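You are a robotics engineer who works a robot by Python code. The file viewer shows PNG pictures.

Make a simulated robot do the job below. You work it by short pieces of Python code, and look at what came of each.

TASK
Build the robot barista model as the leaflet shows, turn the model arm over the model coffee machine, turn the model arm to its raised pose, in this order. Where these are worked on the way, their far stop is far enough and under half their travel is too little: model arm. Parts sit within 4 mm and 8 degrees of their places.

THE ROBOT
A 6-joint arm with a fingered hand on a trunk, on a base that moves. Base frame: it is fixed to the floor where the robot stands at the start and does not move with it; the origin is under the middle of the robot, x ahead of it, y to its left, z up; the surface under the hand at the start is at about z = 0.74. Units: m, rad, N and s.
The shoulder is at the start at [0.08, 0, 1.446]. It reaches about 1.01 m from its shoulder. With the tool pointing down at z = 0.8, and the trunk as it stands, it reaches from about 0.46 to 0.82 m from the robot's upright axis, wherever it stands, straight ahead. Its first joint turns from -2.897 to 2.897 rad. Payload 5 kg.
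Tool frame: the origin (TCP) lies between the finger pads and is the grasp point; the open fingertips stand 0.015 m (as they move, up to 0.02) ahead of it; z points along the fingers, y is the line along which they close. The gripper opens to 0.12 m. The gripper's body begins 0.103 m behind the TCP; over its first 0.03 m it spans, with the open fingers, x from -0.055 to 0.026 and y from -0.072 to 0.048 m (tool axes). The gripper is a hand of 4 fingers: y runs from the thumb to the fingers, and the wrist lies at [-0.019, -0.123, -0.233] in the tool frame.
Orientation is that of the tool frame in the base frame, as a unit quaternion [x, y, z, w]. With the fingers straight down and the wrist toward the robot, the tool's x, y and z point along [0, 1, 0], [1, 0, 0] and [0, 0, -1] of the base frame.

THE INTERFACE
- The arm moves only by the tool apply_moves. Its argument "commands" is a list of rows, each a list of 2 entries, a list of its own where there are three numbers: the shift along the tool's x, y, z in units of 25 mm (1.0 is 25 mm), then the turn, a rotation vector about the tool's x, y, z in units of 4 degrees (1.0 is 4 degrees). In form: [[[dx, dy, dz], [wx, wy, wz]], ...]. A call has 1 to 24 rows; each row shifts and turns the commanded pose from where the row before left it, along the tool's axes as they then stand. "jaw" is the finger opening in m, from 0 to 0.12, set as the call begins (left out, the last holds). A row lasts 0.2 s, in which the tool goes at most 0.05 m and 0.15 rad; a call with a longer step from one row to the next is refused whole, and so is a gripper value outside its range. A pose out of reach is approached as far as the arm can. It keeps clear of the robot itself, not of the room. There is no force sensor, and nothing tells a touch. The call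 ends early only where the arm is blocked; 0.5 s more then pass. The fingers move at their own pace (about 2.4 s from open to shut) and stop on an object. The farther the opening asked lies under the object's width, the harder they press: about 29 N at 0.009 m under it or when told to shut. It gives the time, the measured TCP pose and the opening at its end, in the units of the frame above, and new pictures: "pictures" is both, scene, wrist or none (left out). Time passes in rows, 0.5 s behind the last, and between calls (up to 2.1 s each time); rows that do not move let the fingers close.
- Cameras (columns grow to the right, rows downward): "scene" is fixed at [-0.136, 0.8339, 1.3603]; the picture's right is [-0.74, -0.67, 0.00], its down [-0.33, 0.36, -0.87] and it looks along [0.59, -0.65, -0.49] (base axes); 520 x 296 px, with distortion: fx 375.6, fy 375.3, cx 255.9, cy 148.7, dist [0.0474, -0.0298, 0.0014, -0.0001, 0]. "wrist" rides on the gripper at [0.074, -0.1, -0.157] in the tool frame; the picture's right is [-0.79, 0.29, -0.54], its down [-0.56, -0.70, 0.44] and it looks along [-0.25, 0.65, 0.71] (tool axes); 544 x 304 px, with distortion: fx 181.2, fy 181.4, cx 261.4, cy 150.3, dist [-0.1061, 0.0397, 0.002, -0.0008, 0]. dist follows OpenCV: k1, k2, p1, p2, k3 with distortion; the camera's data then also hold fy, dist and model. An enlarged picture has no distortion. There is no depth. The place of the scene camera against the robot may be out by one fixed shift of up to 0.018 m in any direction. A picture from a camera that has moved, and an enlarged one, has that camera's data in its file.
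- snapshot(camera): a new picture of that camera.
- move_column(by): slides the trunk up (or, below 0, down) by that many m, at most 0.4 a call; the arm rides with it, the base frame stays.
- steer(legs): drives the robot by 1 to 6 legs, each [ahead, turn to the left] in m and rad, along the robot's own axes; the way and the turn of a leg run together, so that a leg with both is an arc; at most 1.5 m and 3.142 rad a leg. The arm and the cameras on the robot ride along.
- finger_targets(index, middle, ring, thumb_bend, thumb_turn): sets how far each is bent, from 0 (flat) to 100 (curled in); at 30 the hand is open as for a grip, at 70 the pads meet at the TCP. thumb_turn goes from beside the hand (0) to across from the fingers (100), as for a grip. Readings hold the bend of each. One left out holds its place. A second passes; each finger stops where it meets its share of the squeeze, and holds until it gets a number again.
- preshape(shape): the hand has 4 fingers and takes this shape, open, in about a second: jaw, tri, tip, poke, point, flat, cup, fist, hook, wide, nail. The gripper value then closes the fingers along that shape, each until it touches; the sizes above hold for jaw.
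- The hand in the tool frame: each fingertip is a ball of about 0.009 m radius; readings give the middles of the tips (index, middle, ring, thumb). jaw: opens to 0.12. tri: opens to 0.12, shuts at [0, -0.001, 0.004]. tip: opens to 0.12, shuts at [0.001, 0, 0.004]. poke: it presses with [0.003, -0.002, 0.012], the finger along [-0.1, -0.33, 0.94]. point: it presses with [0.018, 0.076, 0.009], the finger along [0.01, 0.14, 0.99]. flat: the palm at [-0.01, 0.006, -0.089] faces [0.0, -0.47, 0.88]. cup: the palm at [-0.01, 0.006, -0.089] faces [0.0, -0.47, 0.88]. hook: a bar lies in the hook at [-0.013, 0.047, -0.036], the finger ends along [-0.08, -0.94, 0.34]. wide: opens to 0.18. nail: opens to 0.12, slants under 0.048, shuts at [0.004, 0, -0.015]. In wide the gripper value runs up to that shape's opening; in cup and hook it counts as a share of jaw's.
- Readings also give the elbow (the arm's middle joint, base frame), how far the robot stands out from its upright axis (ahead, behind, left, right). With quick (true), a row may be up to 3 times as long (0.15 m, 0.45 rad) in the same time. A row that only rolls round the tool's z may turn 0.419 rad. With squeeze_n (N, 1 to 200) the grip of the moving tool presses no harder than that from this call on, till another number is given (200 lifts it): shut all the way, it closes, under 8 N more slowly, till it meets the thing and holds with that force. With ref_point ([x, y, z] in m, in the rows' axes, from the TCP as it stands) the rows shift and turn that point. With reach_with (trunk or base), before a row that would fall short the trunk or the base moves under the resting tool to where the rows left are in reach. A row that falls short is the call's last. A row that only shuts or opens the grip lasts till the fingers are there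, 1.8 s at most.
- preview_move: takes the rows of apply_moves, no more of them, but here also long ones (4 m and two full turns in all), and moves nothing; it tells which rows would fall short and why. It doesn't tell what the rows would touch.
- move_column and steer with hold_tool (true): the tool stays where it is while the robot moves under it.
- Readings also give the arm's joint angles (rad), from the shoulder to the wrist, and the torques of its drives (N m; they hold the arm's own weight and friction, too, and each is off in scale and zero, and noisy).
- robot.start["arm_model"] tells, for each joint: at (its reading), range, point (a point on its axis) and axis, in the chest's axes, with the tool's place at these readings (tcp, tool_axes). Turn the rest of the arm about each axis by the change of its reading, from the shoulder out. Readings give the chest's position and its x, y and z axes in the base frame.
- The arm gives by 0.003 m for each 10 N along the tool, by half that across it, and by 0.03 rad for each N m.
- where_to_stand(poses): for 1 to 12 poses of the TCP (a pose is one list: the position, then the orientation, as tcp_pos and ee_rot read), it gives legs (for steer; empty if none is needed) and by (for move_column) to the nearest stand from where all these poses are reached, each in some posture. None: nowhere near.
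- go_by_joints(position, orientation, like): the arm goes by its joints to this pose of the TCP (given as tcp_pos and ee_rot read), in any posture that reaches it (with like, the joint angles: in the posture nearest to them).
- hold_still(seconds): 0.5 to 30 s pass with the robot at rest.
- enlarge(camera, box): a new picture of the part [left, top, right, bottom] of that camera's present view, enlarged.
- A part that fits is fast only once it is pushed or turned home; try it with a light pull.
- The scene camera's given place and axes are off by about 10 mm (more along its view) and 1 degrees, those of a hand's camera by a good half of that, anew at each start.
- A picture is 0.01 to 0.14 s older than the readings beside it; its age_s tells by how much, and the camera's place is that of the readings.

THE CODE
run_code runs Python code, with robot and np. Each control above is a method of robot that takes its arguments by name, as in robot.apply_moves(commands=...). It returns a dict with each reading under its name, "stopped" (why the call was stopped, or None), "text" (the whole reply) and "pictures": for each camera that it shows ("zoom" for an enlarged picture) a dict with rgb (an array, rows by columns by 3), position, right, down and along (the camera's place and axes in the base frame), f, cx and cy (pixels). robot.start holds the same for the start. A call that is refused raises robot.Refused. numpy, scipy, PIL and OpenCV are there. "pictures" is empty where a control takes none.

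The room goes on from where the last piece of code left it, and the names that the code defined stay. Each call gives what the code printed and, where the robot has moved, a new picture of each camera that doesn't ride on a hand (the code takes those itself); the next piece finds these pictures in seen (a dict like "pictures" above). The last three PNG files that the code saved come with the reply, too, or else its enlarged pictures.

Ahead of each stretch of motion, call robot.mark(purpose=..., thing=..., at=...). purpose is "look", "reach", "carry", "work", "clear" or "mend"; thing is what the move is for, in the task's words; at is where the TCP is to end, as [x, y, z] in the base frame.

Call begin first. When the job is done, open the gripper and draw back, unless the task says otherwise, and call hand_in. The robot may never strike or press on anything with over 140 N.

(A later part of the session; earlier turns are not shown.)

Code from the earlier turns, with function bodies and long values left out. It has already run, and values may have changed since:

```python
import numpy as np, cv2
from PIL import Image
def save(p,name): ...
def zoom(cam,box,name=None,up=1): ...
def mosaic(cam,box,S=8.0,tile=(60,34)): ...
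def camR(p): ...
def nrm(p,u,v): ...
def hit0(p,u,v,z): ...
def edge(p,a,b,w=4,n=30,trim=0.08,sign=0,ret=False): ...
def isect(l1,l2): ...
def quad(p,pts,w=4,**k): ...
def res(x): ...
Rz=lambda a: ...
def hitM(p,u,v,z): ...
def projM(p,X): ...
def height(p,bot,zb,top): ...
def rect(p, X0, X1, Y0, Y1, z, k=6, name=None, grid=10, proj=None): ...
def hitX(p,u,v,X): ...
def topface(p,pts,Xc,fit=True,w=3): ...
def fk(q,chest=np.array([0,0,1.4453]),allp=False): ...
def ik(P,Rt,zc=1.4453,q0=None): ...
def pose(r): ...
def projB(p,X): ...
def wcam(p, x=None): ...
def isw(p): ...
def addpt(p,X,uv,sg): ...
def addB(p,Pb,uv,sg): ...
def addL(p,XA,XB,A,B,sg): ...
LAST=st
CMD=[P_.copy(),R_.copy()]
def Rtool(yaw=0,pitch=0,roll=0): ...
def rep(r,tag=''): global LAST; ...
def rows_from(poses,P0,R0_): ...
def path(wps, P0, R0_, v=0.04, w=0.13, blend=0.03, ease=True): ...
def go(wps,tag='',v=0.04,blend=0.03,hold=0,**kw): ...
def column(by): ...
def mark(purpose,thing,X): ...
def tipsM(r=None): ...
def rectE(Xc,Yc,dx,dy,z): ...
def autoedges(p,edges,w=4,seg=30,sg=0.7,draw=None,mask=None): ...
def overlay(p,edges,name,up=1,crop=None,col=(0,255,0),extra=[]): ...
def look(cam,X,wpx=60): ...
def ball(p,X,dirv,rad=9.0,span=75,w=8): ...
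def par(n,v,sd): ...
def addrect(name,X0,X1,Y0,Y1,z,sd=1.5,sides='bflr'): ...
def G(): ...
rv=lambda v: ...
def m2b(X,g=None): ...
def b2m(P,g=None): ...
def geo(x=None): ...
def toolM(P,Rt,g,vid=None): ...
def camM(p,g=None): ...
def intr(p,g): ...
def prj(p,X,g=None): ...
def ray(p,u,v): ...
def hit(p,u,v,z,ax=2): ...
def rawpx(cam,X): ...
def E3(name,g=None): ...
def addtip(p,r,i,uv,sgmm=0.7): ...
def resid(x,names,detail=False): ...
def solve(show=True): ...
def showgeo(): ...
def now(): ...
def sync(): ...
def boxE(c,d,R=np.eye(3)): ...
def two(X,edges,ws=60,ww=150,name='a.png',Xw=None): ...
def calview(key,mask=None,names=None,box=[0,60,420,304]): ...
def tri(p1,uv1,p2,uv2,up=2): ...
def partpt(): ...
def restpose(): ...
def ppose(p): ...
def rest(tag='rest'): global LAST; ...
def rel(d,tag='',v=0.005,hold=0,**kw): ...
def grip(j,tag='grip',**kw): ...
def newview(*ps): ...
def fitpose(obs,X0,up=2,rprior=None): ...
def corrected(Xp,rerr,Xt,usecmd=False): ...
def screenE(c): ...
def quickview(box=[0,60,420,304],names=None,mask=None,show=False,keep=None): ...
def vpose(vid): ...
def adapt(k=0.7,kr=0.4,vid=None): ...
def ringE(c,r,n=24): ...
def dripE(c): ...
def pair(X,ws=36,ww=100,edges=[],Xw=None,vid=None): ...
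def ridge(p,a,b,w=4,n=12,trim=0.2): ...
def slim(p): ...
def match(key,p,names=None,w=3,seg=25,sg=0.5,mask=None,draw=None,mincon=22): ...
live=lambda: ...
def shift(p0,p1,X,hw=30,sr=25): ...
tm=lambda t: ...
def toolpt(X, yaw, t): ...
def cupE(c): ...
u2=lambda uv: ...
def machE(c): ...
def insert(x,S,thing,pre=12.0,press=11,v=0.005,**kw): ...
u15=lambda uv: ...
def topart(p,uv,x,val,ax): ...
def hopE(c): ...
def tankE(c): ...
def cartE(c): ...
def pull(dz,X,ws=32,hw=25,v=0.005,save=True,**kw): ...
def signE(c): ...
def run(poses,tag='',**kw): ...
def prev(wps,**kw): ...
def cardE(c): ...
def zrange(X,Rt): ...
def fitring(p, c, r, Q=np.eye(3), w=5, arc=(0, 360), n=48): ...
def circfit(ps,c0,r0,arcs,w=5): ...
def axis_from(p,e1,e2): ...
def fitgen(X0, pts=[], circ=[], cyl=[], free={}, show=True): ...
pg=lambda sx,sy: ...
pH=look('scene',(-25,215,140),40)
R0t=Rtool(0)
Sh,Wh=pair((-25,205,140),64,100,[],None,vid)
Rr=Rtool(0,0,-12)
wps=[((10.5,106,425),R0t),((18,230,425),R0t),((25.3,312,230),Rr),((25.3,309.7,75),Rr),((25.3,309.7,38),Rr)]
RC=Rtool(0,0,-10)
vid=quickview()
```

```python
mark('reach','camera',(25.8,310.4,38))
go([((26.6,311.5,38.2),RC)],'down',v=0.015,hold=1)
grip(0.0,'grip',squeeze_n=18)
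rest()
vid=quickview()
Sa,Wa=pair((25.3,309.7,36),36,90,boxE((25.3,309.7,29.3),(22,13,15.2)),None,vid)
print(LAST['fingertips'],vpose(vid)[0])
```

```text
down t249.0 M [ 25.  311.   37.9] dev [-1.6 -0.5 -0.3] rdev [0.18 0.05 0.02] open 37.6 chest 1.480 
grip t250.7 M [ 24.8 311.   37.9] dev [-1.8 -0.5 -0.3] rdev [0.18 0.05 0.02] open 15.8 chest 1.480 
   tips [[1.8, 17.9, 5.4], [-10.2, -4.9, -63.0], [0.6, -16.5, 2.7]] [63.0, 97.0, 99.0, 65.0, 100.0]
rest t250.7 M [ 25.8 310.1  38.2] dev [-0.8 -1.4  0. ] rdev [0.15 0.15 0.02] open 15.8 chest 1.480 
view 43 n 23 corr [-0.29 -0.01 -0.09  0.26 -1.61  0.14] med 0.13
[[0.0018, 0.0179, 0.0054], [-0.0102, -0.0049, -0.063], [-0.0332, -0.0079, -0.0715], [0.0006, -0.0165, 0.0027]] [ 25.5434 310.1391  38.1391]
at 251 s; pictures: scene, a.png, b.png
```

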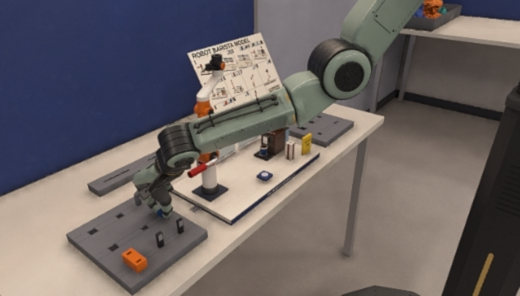

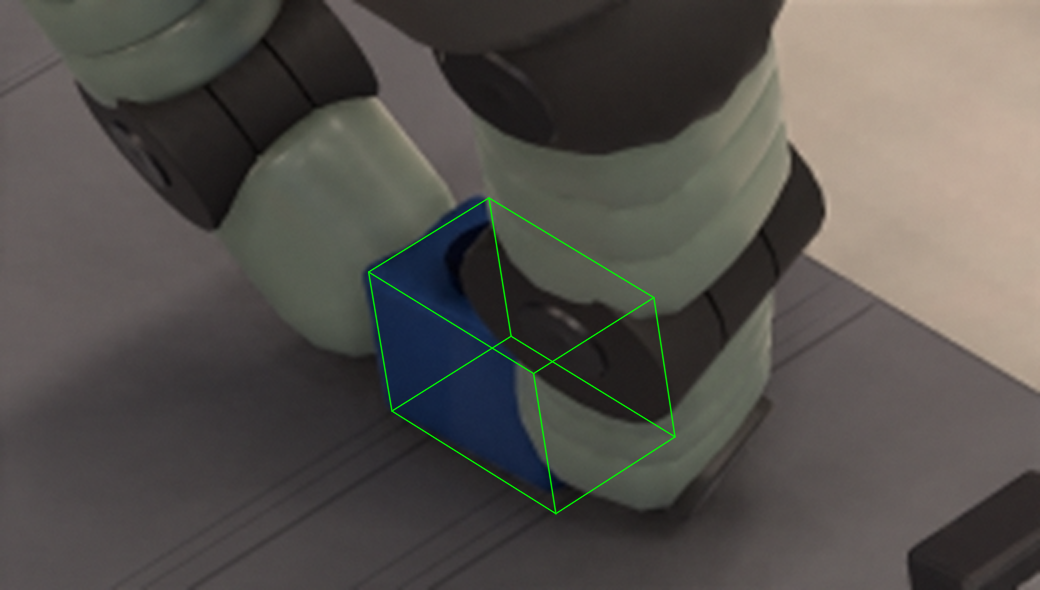

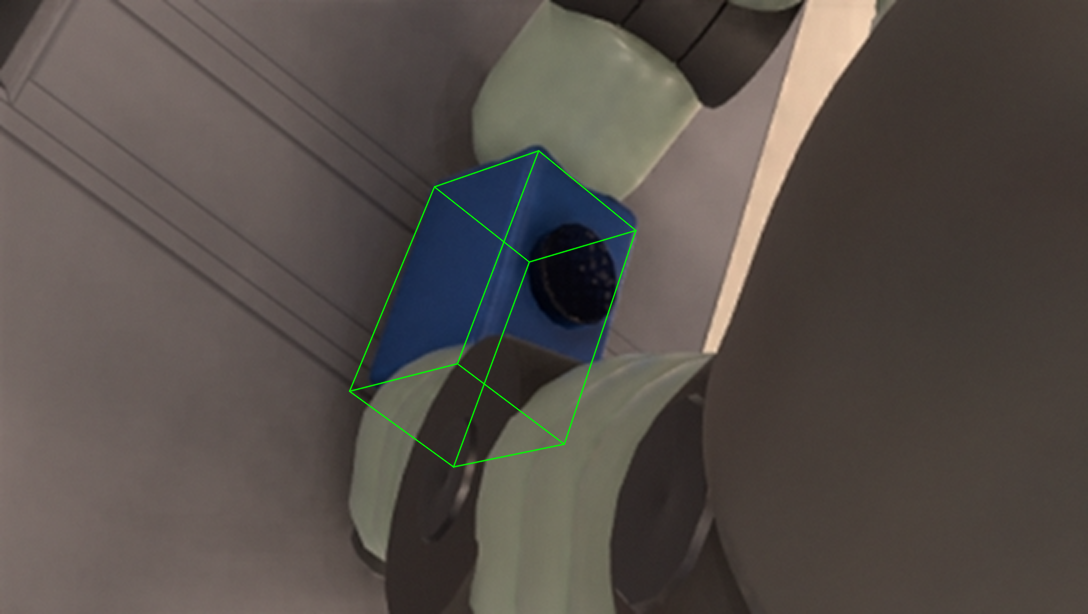

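```python
SC=np.array([9.9,134.4,366.6])
mark('carry','camera',(11,136,399))
go([((26.6,311.5,58),RC)],'lift',v=0.008)
go([((26.6,311.5,170),RC),((20,270,345),RC)],'up',v=0.045)
column(0.06)
print(prev([((11.0,136.2,403),RC),((11.0,136.2,372),RC)]))
go([((13,160,405),RC),((11.0,136.2,400),RC)],'over',v=0.035,hold=1)
rest()
vid=quickview()
Sa,Wa=pair((9.9,134.4,380),36,90,[],None,vid)
print(LAST['fingertips'],vpose(vid)[0])
```

```text
lift t252.0 M [ 25.4 311.9  59.6] dev [-1.2  0.4  1.6] rdev [0.18 0.05 0.02] open 15.7 chest 1.480 
up t254.0 M [ 17.6 269.7 344.6] dev [-2.4 -0.3 -0.4] rdev [ 0.42 -0.05 -0.05] open 16.3 chest 1.480 
col t255.3 M [ 18.1 270.1 404.6] dev [-1.9  0.1 -0.4] rdev [ 0.26 -0.03  0.03] open 16.3 chest 1.540 
every row is in reach
over t256.8 M [  8.9 137.6 398.3] dev [-2.1  1.4 -1.7] rdev [ 0.26 -0.03  0.03] open 15.6 chest 1.540 
rest t256.8 M [ 10.4 135.4 397.9] dev [-0.6 -0.8 -2.1] rdev [0.28 0.06 0.01] open 15.6 chest 1.540 
view 44 n 136 corr [-1.03  0.94  0.07 -0.86 -0.21  0.55] med 0.16
[[0.0018, 0.0179, 0.0054], [-0.0116, -0.0034, -0.0692], [-0.0334, -0.0043, -0.0774], [0.0021, -0.0174, 0.0041]] [  9.3402 136.2989 397.949 ]
at 257 s; pictures: scene, a.png, b.png
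```

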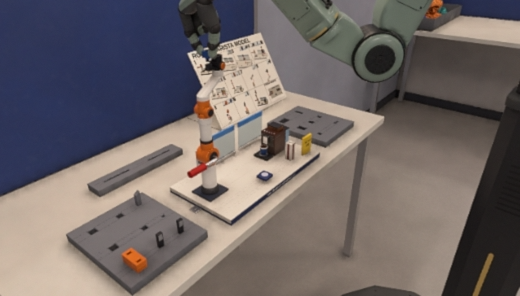

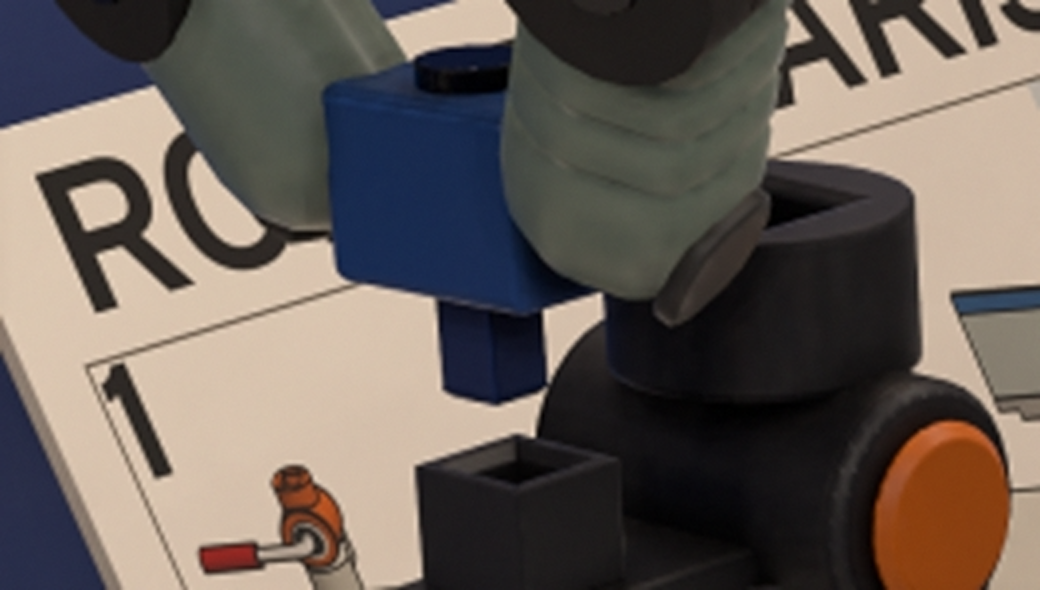

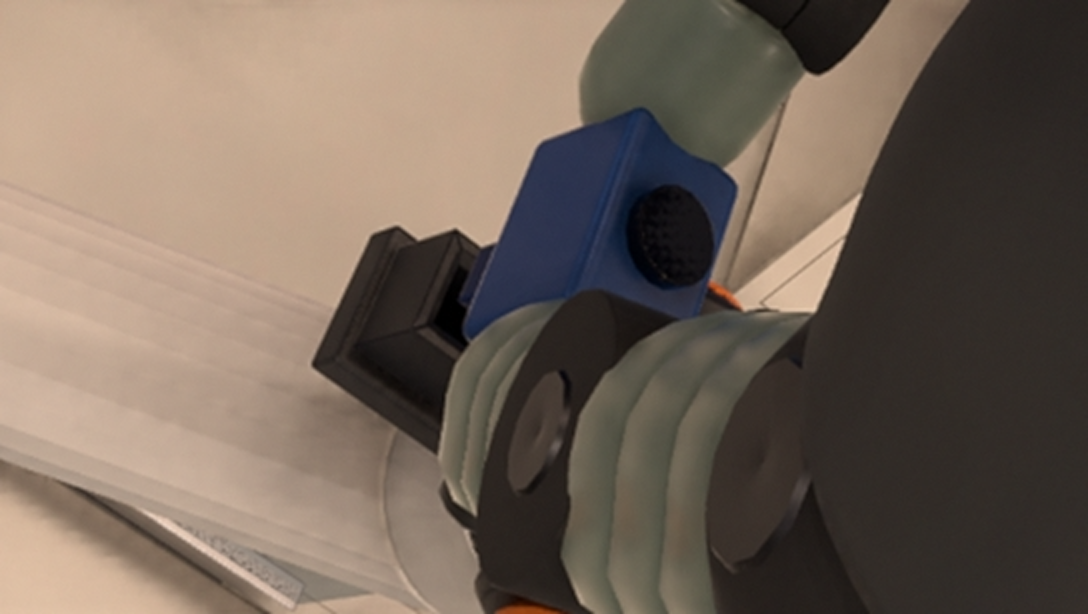

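```python
print('socket BL',tri(Sa,(416,467),Wa,(456,229)),'FL',tri(Sa,(518,489),Wa,(414,329)))
for uv in [(416,467),(518,435),(620,459),(518,489)]: print(hit(Sa,*u2(uv),366.6,2).round(1))
print('peg BL',tri(Sa,(444,391),Wa,(481,248)),'FL',tri(Sa,(498,404),Wa,(459,301)))
pts=[(Sa,(324,90),(10.8,6.3,15.0)),(Sa,(338,276),(10.8,6.3,0.2)),(Sa,(522,315),(-10.8,6.3,0.2)),
(Sa,(444,391),lambda g:(g['w'],g['w'],-g['l'])),(Sa,(498,404),lambda g:(-g['w'],g['w'],-g['l'])),(Sa,(546,387),lambda g:(-g['w'],-g['w'],-g['l'])),
(Wa,(642,105),(10.8,6.3,15.0)),(Wa,(741,180),(10.8,-6.3,15.0)),(Wa,(539,143),(10.8,6.3,0.2)),(Wa,(461,335),(-10.8,6.3,0.2)),(Wa,(675,235),(0,0,17.6)),
(Wa,(481,248),lambda g:(g['w'],g['w'],-g['l'])),(Wa,(459,301),lambda g:(-g['w'],g['w'],-g['l']))]
x=fitgen((9.5,135.5,381),pts,free={'w':(3,1),'l':(8,2)})
```

```text
socket BL (array([ 16.7, 139.6, 366.4]), 0.1) FL (array([  5.3, 139.6, 366.7]), 0.2)
[ 16.3 140.  366.6]
[ 16.2 128.6 366.6]
[  4.8 128.3 366.6]
[  5.5 139.3 366.6]
peg BL (array([ 12.7, 140. , 373.5]), 0.3) FL (array([  6.8, 139.8, 373.4]), 0.4)
pose [  9.84 137.03 382.15   0.08   1.42  -0.91] {'w': np.float64(2.94), 'l': np.float64(8.67)} res [-0.5  0.  -0.3  0.   0.1  0.1 -0.1  0.1 -0.3 -0.1  0.1 -0.   0.3 -0.2 -0.3  0.2  0.3 -0.1 -0.1  0.3  0.1  0.   0.   0.2 -0.   0.1 -0.   0.1]
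at 257 s; pictures: none, as the robot has not moved
```

```python
SC=np.array([10.7,134.0,366.6])
insert(x,SC,'camera',pre=11.5,press=7,v=0.004)
print(shift(pH,look('scene',(-25,215,140),40),(-25,225,140),hw=50))
vid=quickview()
Sa,Wa=pair((10,134,374),36,90,[],None,vid)
```

```text
press t259.1 M [ 10.5 133.7 381.8] dev [-0.9  0.5  4.3] rdev [ 0.21 -0.08  0.06] open 16.2 chest 1.540 
  tq [-1.05, 12.6, 0.37, 4.16, -0.11, 0.26, 0.14] [[1.8, 17.9, 5.4], [-11.6, -3.4, -69.2], [2.5, -17.1, 3.1]]
rest t259.1 M [ 10.4 132.8 382.4] dev [-1.  -0.4  4.9] rdev [ 0.2  -0.1   0.23] open 16.2 chest 1.540 
  expected seat TCP z 384.5
rise 0.02 mm (px -0.1 -0.1, ncc 1.00)
view 45 n 134 corr [-0.33  0.08 -0.57 -0.41 -1.54 -0.68] med 0.15
at 259 s; pictures: scene, a.png, b.png
```

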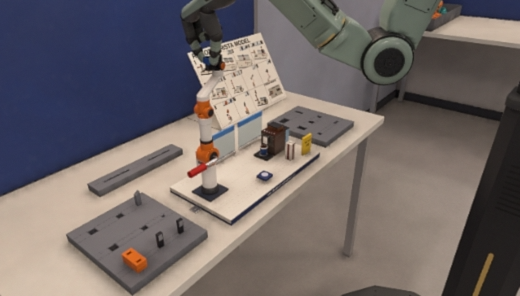

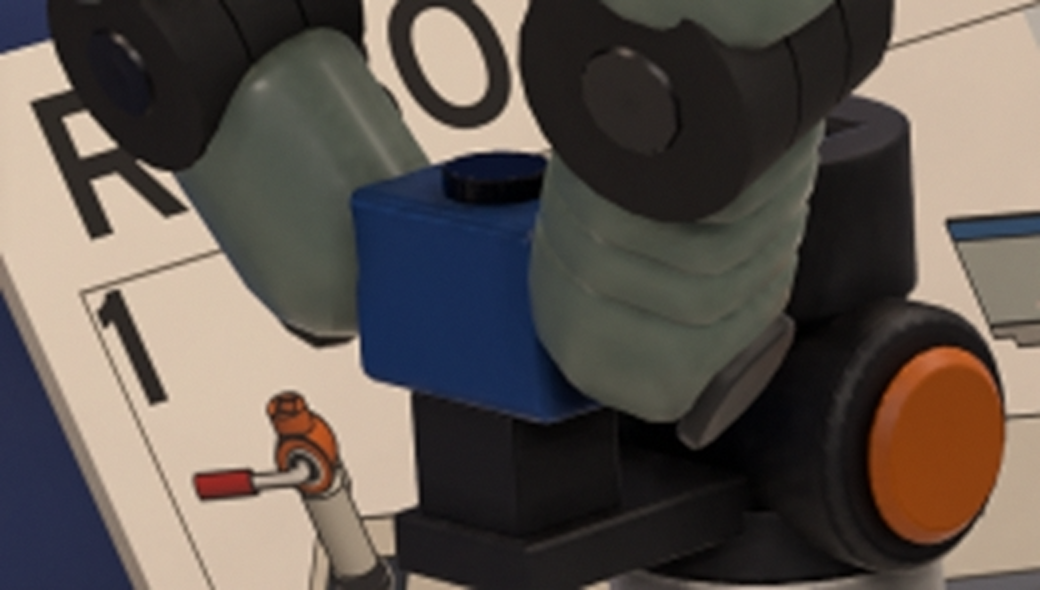

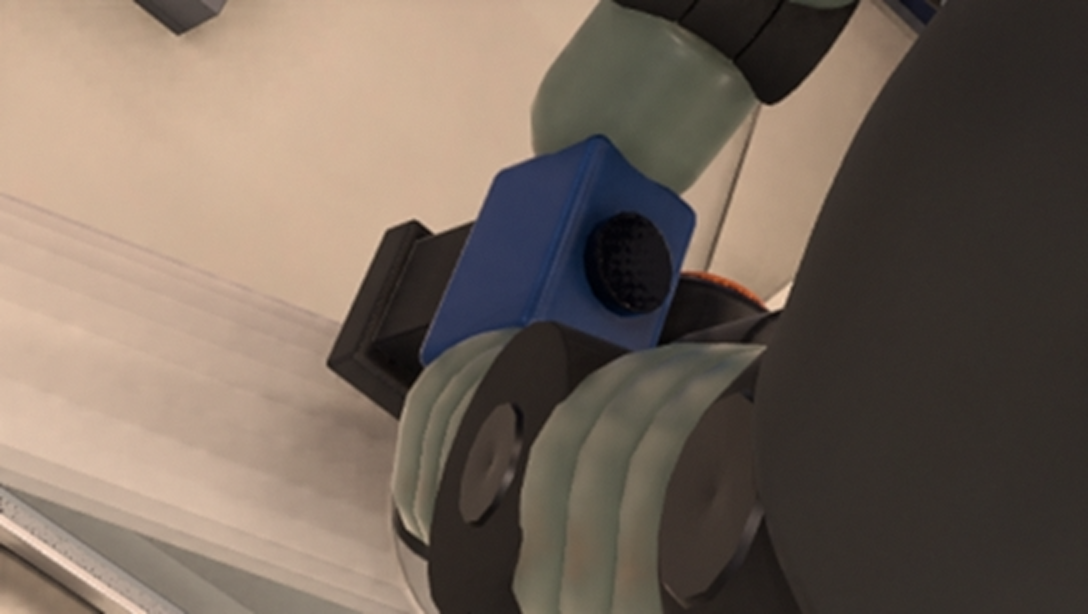

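```python
pts=[(Sa,(352,196),(10.8,6.3,15.0)),(Sa,(364,373),(10.8,6.3,0.2)),(Sa,(546,423),(-10.8,6.3,0.2)),
(Wa,(599,132),(10.8,6.3,15.0)),(Wa,(699,212),(10.8,-6.3,15.0)),(Wa,(498,171),(10.8,6.3,0.2)),(Wa,(417,362),(-10.8,6.3,0.2)),(Wa,(634,262),(0,0,17.6))]
x2=fitgen(SC,pts)
if x2[2]<367.2:
    mark('work','camera',b2m(CMD[0])+[0,0,8])
    print(pull(8.0,(14,138,374),ws=30,hw=32))
```

```text
pose [ 11.09 133.56 366.81  -0.15   0.28  -1.37] {} res [-0.2 -0.2 -0.   0.2  0.2  0.   0.4 -0.1 -0.3  0.1  0.2 -0.  -0.2  0.1 -0.  -0. ]
pull t260.0 M [ 10.  133.6 383.8] dev [-1.4  0.4 -1.7] rdev [0.14 0.17 0.04] open 15.3 chest 1.540 
   tq [-0.27, 19.28, 0.33, 7.24, -1.28, 1.06, 0.07] tips [[1.8, 17.9, 5.4], [-11.6, -3.4, -69.2], [1.0, -16.6, 4.4]]
rest t260.0 M [ 10.4 132.9 383.6] dev [-1.1 -0.4 -1.8] rdev [0.   0.21 0.2 ] open 15.3 chest 1.540 
rise 0.69 mm (px 12.0 -5.5, ncc 0.47)
False
at 260 s; pictures: scene, a.png
```

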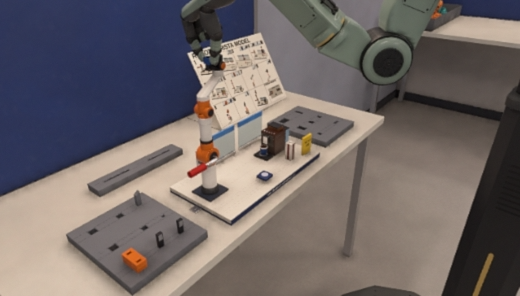

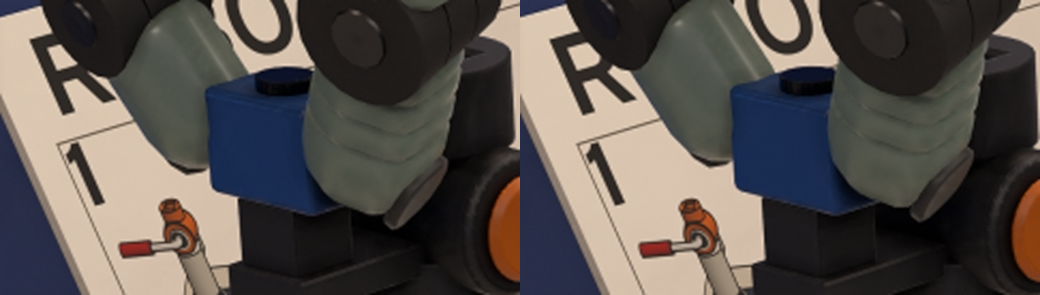

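```python
im=np.array(Image.open('a.png')); pA=look('scene',(14,138,374),30); p0=dict(pA); p0['rgb']=im[:,:520]
Xf=(21.5,140,369)
print(shift(p0,pA,Xf,hw=25), shift(p0,pA,(14,134,384),hw=25))
rel((0,0,1.5),'pull',v=0.005,hold=1)
pB=look('scene',(14,138,374),30)
print(shift(p0,pB,Xf,hw=25), shift(p0,pB,(14,134,384),hw=25))
Image.fromarray(np.hstack([p0['rgb'],pB['rgb']]).astype(np.uint8)).resize((2080,592)).save('a.png')
```

```text
rise 0.67 mm (px 2.1 -4.7, ncc 0.91) rise -0.00 mm (px 4.1 -0.3, ncc 0.98)
pull t260.7 M [  9.5 132.8 386.7] dev [-1.9 -0.4 -0.3] rdev [ 0.13 -0.16  0.07] open 15.4 chest 1.541 
   tq [-0.28, 18.89, 0.33, 6.41, -0.82, 0.97, 0.17] tips [[1.8, 17.9, 5.4], [-11.6, -3.4, -69.2], [1.0, -16.6, 4.4]]
rest t260.7 M [ 10.  132.2 387.2] dev [-1.4 -1.   0.2] rdev [0.16 0.03 0.01] open 15.4 chest 1.541 
rise 3.74 mm (px -1.0 -25.0, ncc 0.94) rise 3.52 mm (px 14.8 -25.0, ncc 0.77)
at 261 s; pictures: scene
```

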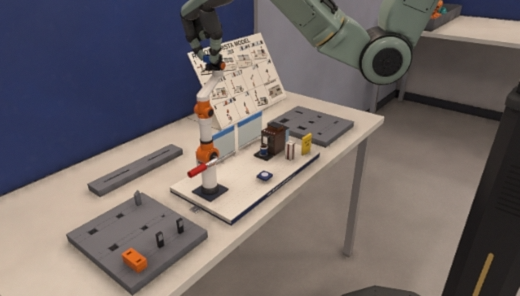

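View /workdir/runs/start0/a.png

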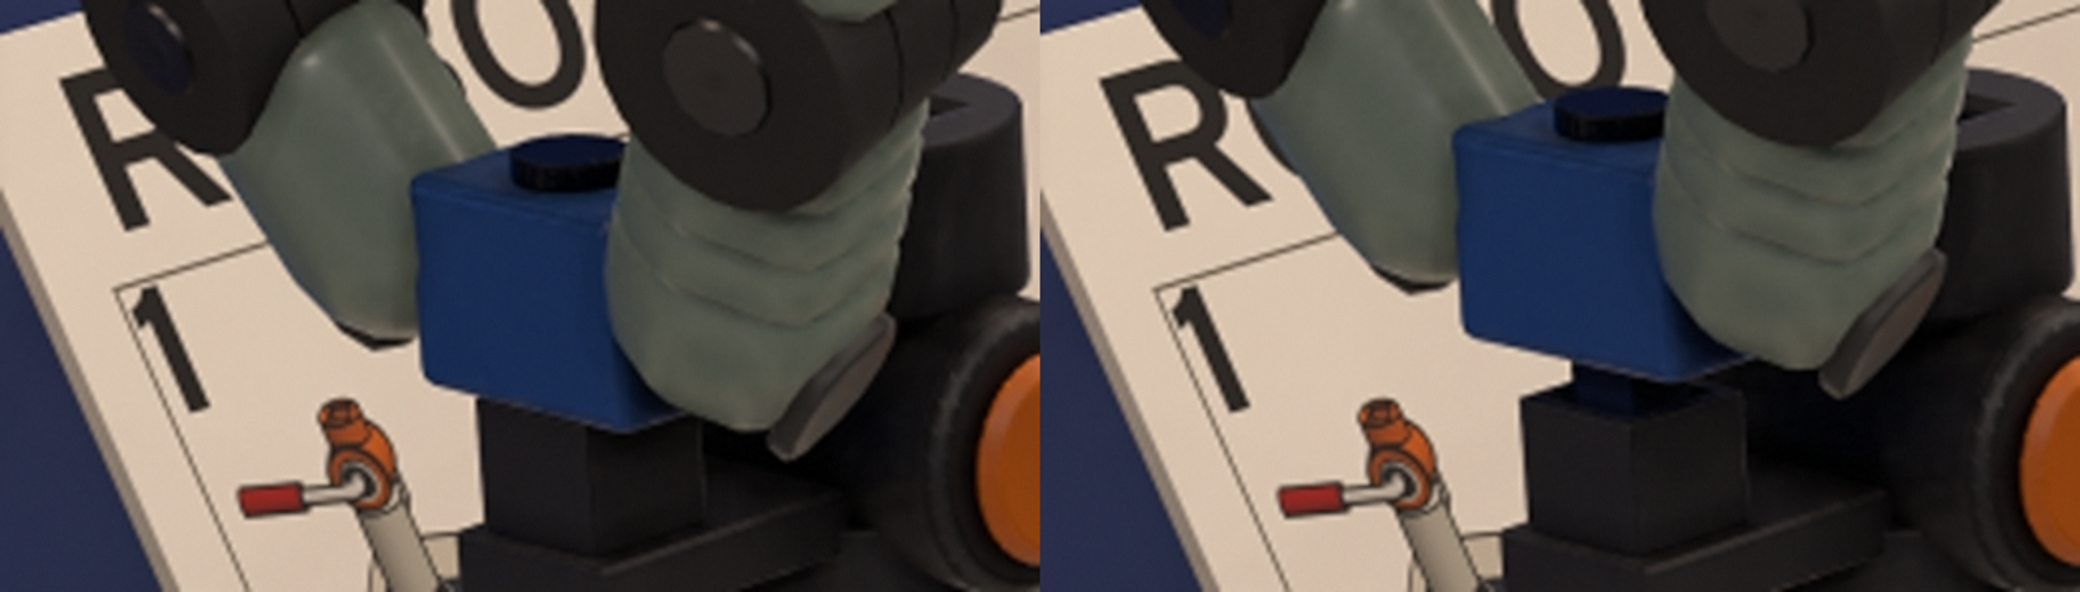

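```python
Xc=b2m(CMD[0]); print(Xc)
mark('mend','camera',Xc+[0,0,-3.7])
go([(Xc+[0,0,7.5],CMD[1])],'clear',v=0.008,hold=1)
ps=path([(m2b(Xc+[-0.2,0.3,-12.0]),CMD[1])],*CMD,v=0.004,ease=False); run(ps+[ps[-1]],'press'); print(LAST['joint torques']); rest()
pC=look('scene',(14,138,374),30)
print('vs first seat',shift(p0,pC,Xf,hw=25), shift(p0,pC,(14,134,384),hw=25))
rel((0,0,9.8),'pull',v=0.005,hold=1)
pD=look('scene',(14,138,374),30)
print(shift(pC,pD,Xf,hw=25), shift(pC,pD,(14,134,384),hw=25))
Image.fromarray(np.hstack([pC['rgb'],pD['rgb']]).astype(np.uint8)).resize((2080,592)).save('b.png')
```

```text
[ 11.4365 133.2139 386.977 ]
clear t261.3 M [  9.2 132.9 393.6] dev [-2.2 -0.3 -0.9] rdev [ 0.05 -0.07  0.06] open 15.4 chest 1.541 
press t262.8 M [ 11.4 133.1 382. ] dev [ 0.2 -0.5  7. ] rdev [ 0.28 -0.48  0.1 ] open 16.9 chest 1.541 
[-0.09, 11.17, -0.27, 2.92, 0.37, 0.04, 0.07]
rest t262.8 M [ 10.  132.9 381.3] dev [-1.2 -0.6  6.3] rdev [ 0.33 -0.34  0.12] open 16.9 chest 1.541 
vs first seat rise -0.34 mm (px 4.0 2.0, ncc 0.98) rise -0.05 mm (px 1.3 0.2, ncc 0.99)
pull t263.6 M [ 10.3 133.1 382.5] dev [-0.9 -0.4 -2.3] rdev [ 0.04 -0.07  0.14] open 16.9 chest 1.540 
   tq [-0.23, 18.76, 0.36, 6.81, -0.99, 0.78, 0.06] tips [[2.7, 17.5, 5.8], [-11.6, -3.4, -69.2], [1.0, -17.4, 3.8]]
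rest t263.6 M [ 10.2 134.1 382. ] dev [-1.   0.6 -2.8] rdev [0.15 0.08 0.24] open 16.9 chest 1.540 
rise 0.76 mm (px -0.2 -5.1, ncc 0.92) rise 0.04 mm (px 2.4 -0.4, ncc 0.98)
at 264 s; pictures: scene
```

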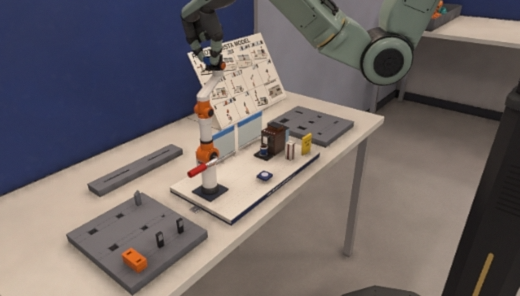

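View /workdir/runs/start0/b.png

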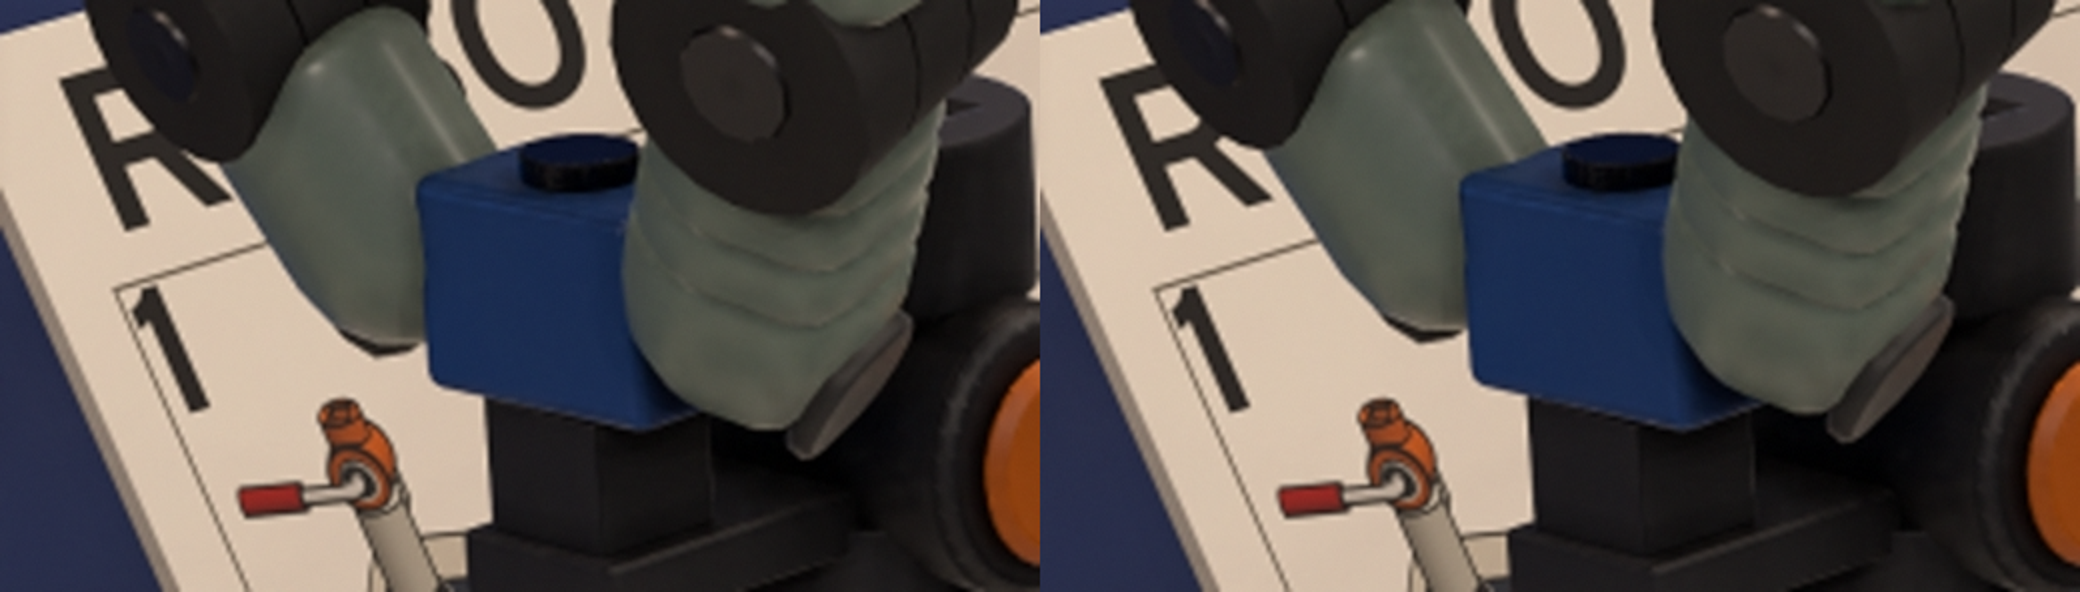

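```python
print(zrange((-55,446.7,39),R0t),zrange((10.7,105.4,430),R0t),zrange((10.7,105.4,392),R0t))
Xc=b2m(CMD[0])
mark('clear','camera',Xc+[0,8,30])
grip(0.034,'open',squeeze_n=200)
mark('reach','palm',(-55,446.7,70))
go([(Xc+[0,3,24],CMD[1]),((0,220,410),RC),((-45,400,290),R0t)],'over',v=0.045)
column(-0.07)
print(prev([((-54,447.5,130),R0t),((-54,447.5,39),R0t)]))
go([((-54,447.5,130),R0t),((-54,447.5,70),R0t)],'down',v=0.045,jaw=0.072,hold=1)
rest()
vid=quickview()
EP=boxE((-55,446.7,32.9),(52,24,22.4))
Sa,Wa=pair((-55,446.7,45),64,130,EP,None,vid)
print(LAST['fingertips'],vpose(vid)[0])
```

```text
(np.float64(1.24), np.float64(1.48)) (np.float64(1.52), np.float64(1.56)) (np.float64(1.48), np.float64(1.56))
open t265.3 M [  8.  133.6 383.6] dev [-3.2  0.  -1.2] rdev [0.13 0.01 0.05] open 37.4 chest 1.540 
   tips [[0.9, 26.9, 5.0], [-10.8, -3.4, -57.0], [-0.1, -26.9, 2.9]] [58.0, 94.0, 95.0, 57.0, 100.0]
over t267.6 M [-46.5 400.8 289.8] dev [-1.5  0.8 -0.2] rdev [-0.    0.    0.01] open 36.7 chest 1.540 
col t269.0 M [-47.6 400.2 221.7] dev [-2.6  0.2  1.7] rdev [ 0.24 -0.09  0.01] open 36.7 chest 1.472 
every row is in reach
down t270.7 M [-55.8 450.2  69.4] dev [-1.8  2.7 -0.6] rdev [ 0.24 -0.09  0.01] open 69.7 chest 1.472 
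rest t270.7 M [-56.8 448.4  69.5] dev [-2.8  0.9 -0.5] rdev [0.2  0.02 0.08] open 69.7 chest 1.472 
view 46 n 35 corr [ 0.5  -0.41  0.86 -0.65  0.96 -0.6 ] med 0.15
[[0.0009, 0.045, 0.0045], [-0.0107, -0.0038, -0.0554], [-0.0327, -0.0083, -0.0653], [0.0006, -0.0454, 0.003]] [-56.3176 447.9767  70.3619]
at 271 s; pictures: scene, a.png, b.png
```

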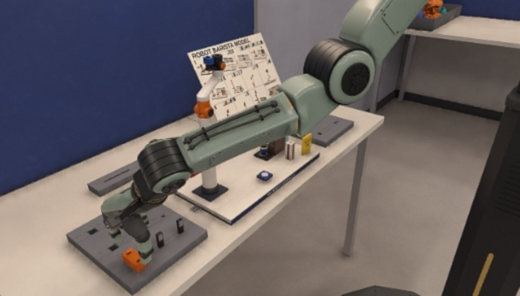

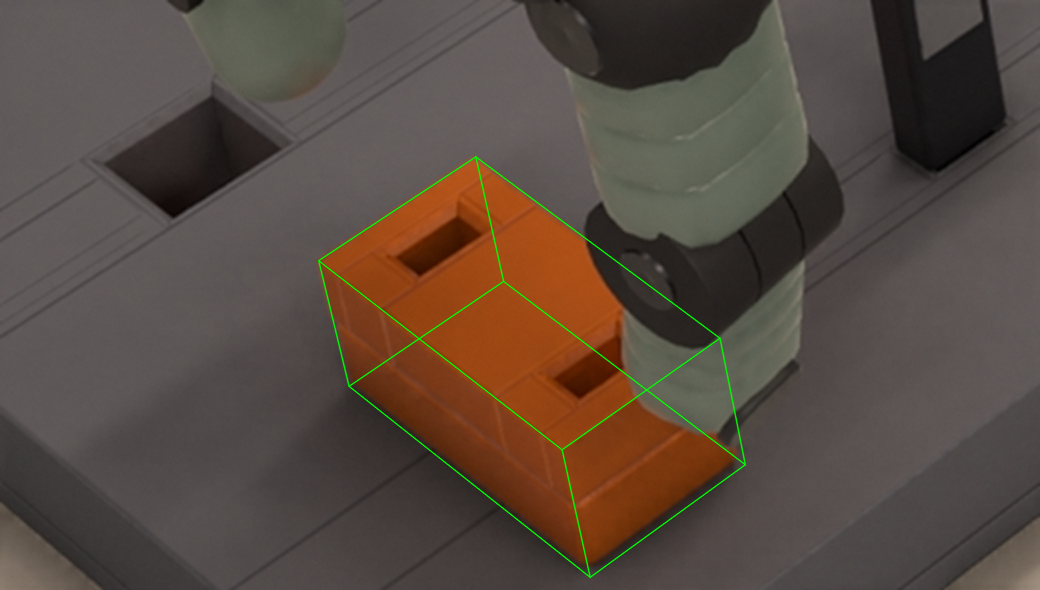

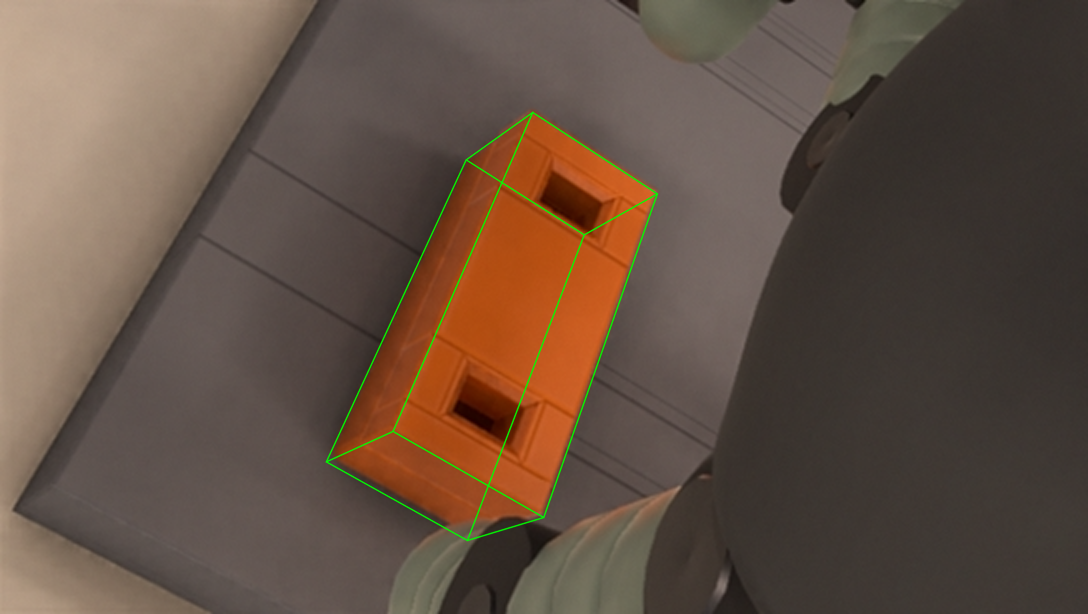

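```python
for uv in [(551,152),(620,196),(603,241),(531,198),(463,353),(542,399),(522,459),(442,414)]:
    print((hit(Wa,*u2(uv),44.1,2)-[-55,446.7,21.7]).round(1))
EF=boxE((-55,379.6,40.85),(7,12,38.3))+boxE((-55,321.7,40.85),(7,12,38.3))
s1=look('scene',(-55,350,42),60)
Image.fromarray(overlay(s1,[],None,up=2)).save('a.png')
z=robot.enlarge(camera='scene',box=[232,92,262,118])['pictures']['zoom']
Image.fromarray(np.asarray(z['rgb']).astype(np.uint8)).resize((z['rgb'].shape[1]*2,z['rgb'].shape[0]*2),Image.LANCZOS).save('b.png')
Lm=Image.open('L.png'); print(Lm.size)
```

```text
[21.9  6.7 22.4]
[22.  -6.3 22.4]
[13.8 -6.3 22.4]
[13.4  6.9 22.4]
[-12.2   7.3  22.4]
[-12.1  -5.9  22.4]
[-20.7  -6.2  22.4]
[-20.9   6.7  22.4]
(1200, 1100)
at 271 s; pictures: a.png, b.png
```

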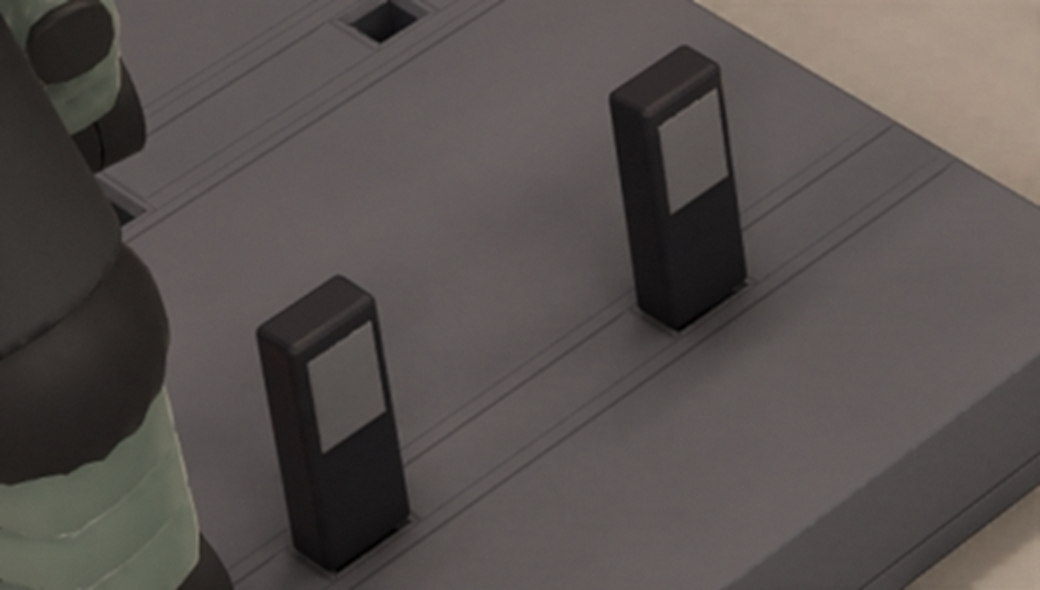

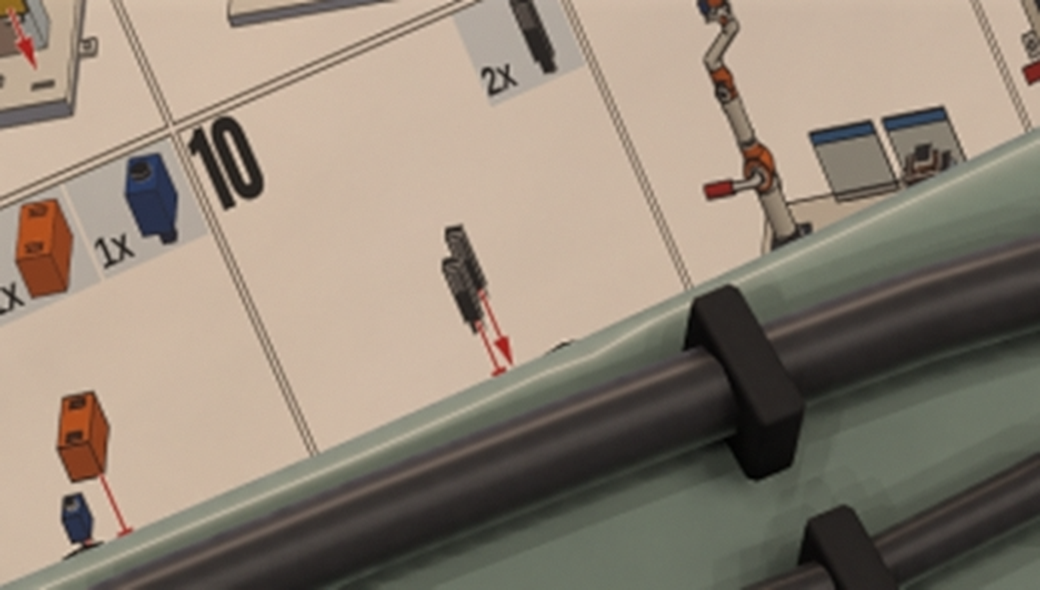

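```python
mark('reach','palm',(-54.6,447,39.5))
go([((-52.4,446.3,39.6),R0t)],'down',v=0.015,hold=1)
grip(0.0,'grip',squeeze_n=20)
rest()
vid=quickview()
Sa,Wa=pair((-55,446.7,38),60,130,EP,None,vid)
print(LAST['fingertips'],vpose(vid)[0])
```

```text
down t271.8 M [-54.6 447.1  40.1] dev [-2.2  0.8  0.5] rdev [ 0.24 -0.09  0.01] open 69.7 chest 1.472 
grip t273.3 M [-54.6 446.9  40.1] dev [-2.2  0.6  0.5] rdev [ 0.24 -0.09  0.01] open 47.8 chest 1.472 
   tips [[-0.1, 31.8, 4.0], [-12.1, -3.5, -59.2], [-0.1, -32.9, 3.9]] [54.0, 95.0, 97.0, 54.0, 100.0]
rest t273.3 M [-53.9 447.4  40. ] dev [-1.5  1.1  0.4] rdev [0.1  0.08 0.12] open 47.8 chest 1.472 
view 47 n 36 corr [-1.08 -0.73 -0.53 -0.78 -2.51 -1.64] med 0.18
[[-0.0001, 0.0318, 0.004], [-0.0121, -0.0035, -0.0592], [-0.0331, -0.0075, -0.0688], [-0.0001, -0.0329, 0.0039]] [-54.9377 446.6704  39.4977]
at 273 s; pictures: scene, a.png, b.png
```

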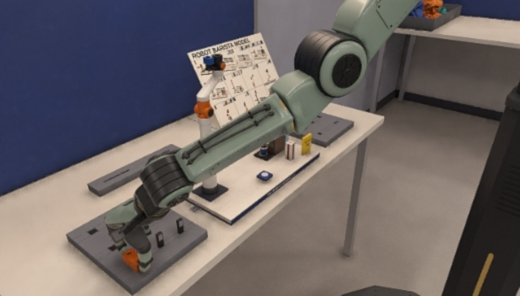

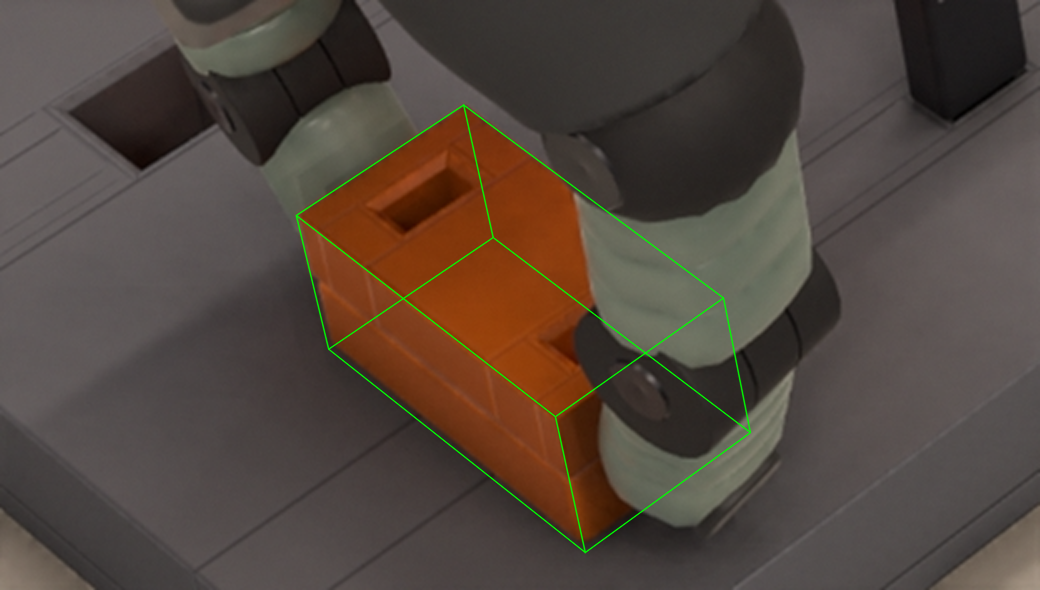

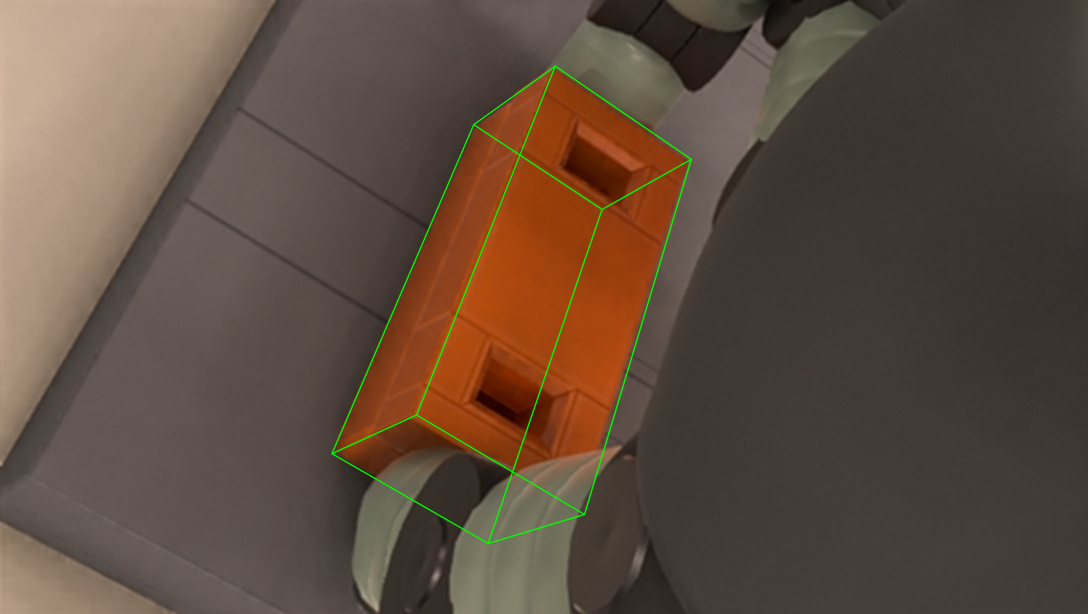

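```python
SP=np.array([10.7,105.4,381.4])
mark('carry','palm',(11,105.5,417))
go([((-52.4,446.3,60),R0t)],'lift',v=0.008)
go([((-52.4,446.3,110),R0t),((-15,300,330),R0t)],'up',v=0.045)
column(0.083)
wps=[((8,180,434),R0t),((12.2,108,432),R0t),((12.2,105.8,418.5),R0t)]
print(prev(wps+[((12.2,105.8,390),R0t)]))
go(wps,'over',v=0.035,blend=0.012,hold=1)
rest()
vid=quickview()
Sa,Wa=pair((10.7,105.4,398),50,130,[],None,vid)
print(LAST['fingertips'],vpose(vid)[0])
```

```text
lift t274.6 M [-54.2 447.5  59.4] dev [-1.8  1.2 -0.6] rdev [ 0.24 -0.09  0.01] open 46.4 chest 1.472 
up t276.9 M [-15.8 301.  329.7] dev [-0.8  1.  -0.3] rdev [ 0.32 -0.17  0.01] open 46.3 chest 1.472 
col t278.4 M [-15.9 300.9 412.7] dev [-0.9  0.9 -0.3] rdev [ 0.24 -0.09  0.01] open 46.3 chest 1.553 
every row is in reach
over t280.4 M [ 10.9 106.6 419.9] dev [-1.3  0.8  1.4] rdev [ 0.24 -0.09  0.01] open 46.2 chest 1.553 
rest t280.4 M [ 11.  106.  417.9] dev [-1.2  0.2 -0.6] rdev [0.29 0.09 0.03] open 46.2 chest 1.553 
view 48 n 136 corr [-0.43  0.21  0.69 -1.56 -1.61  0.94] med 0.16
[[0.0011, 0.0319, 0.0049], [-0.011, -0.0037, -0.0691], [-0.0329, -0.0047, -0.0765], [-0.0001, -0.0329, 0.0039]] [ 10.5616 106.2313 418.5513]
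at 280 s; pictures: scene, a.png, b.png
```

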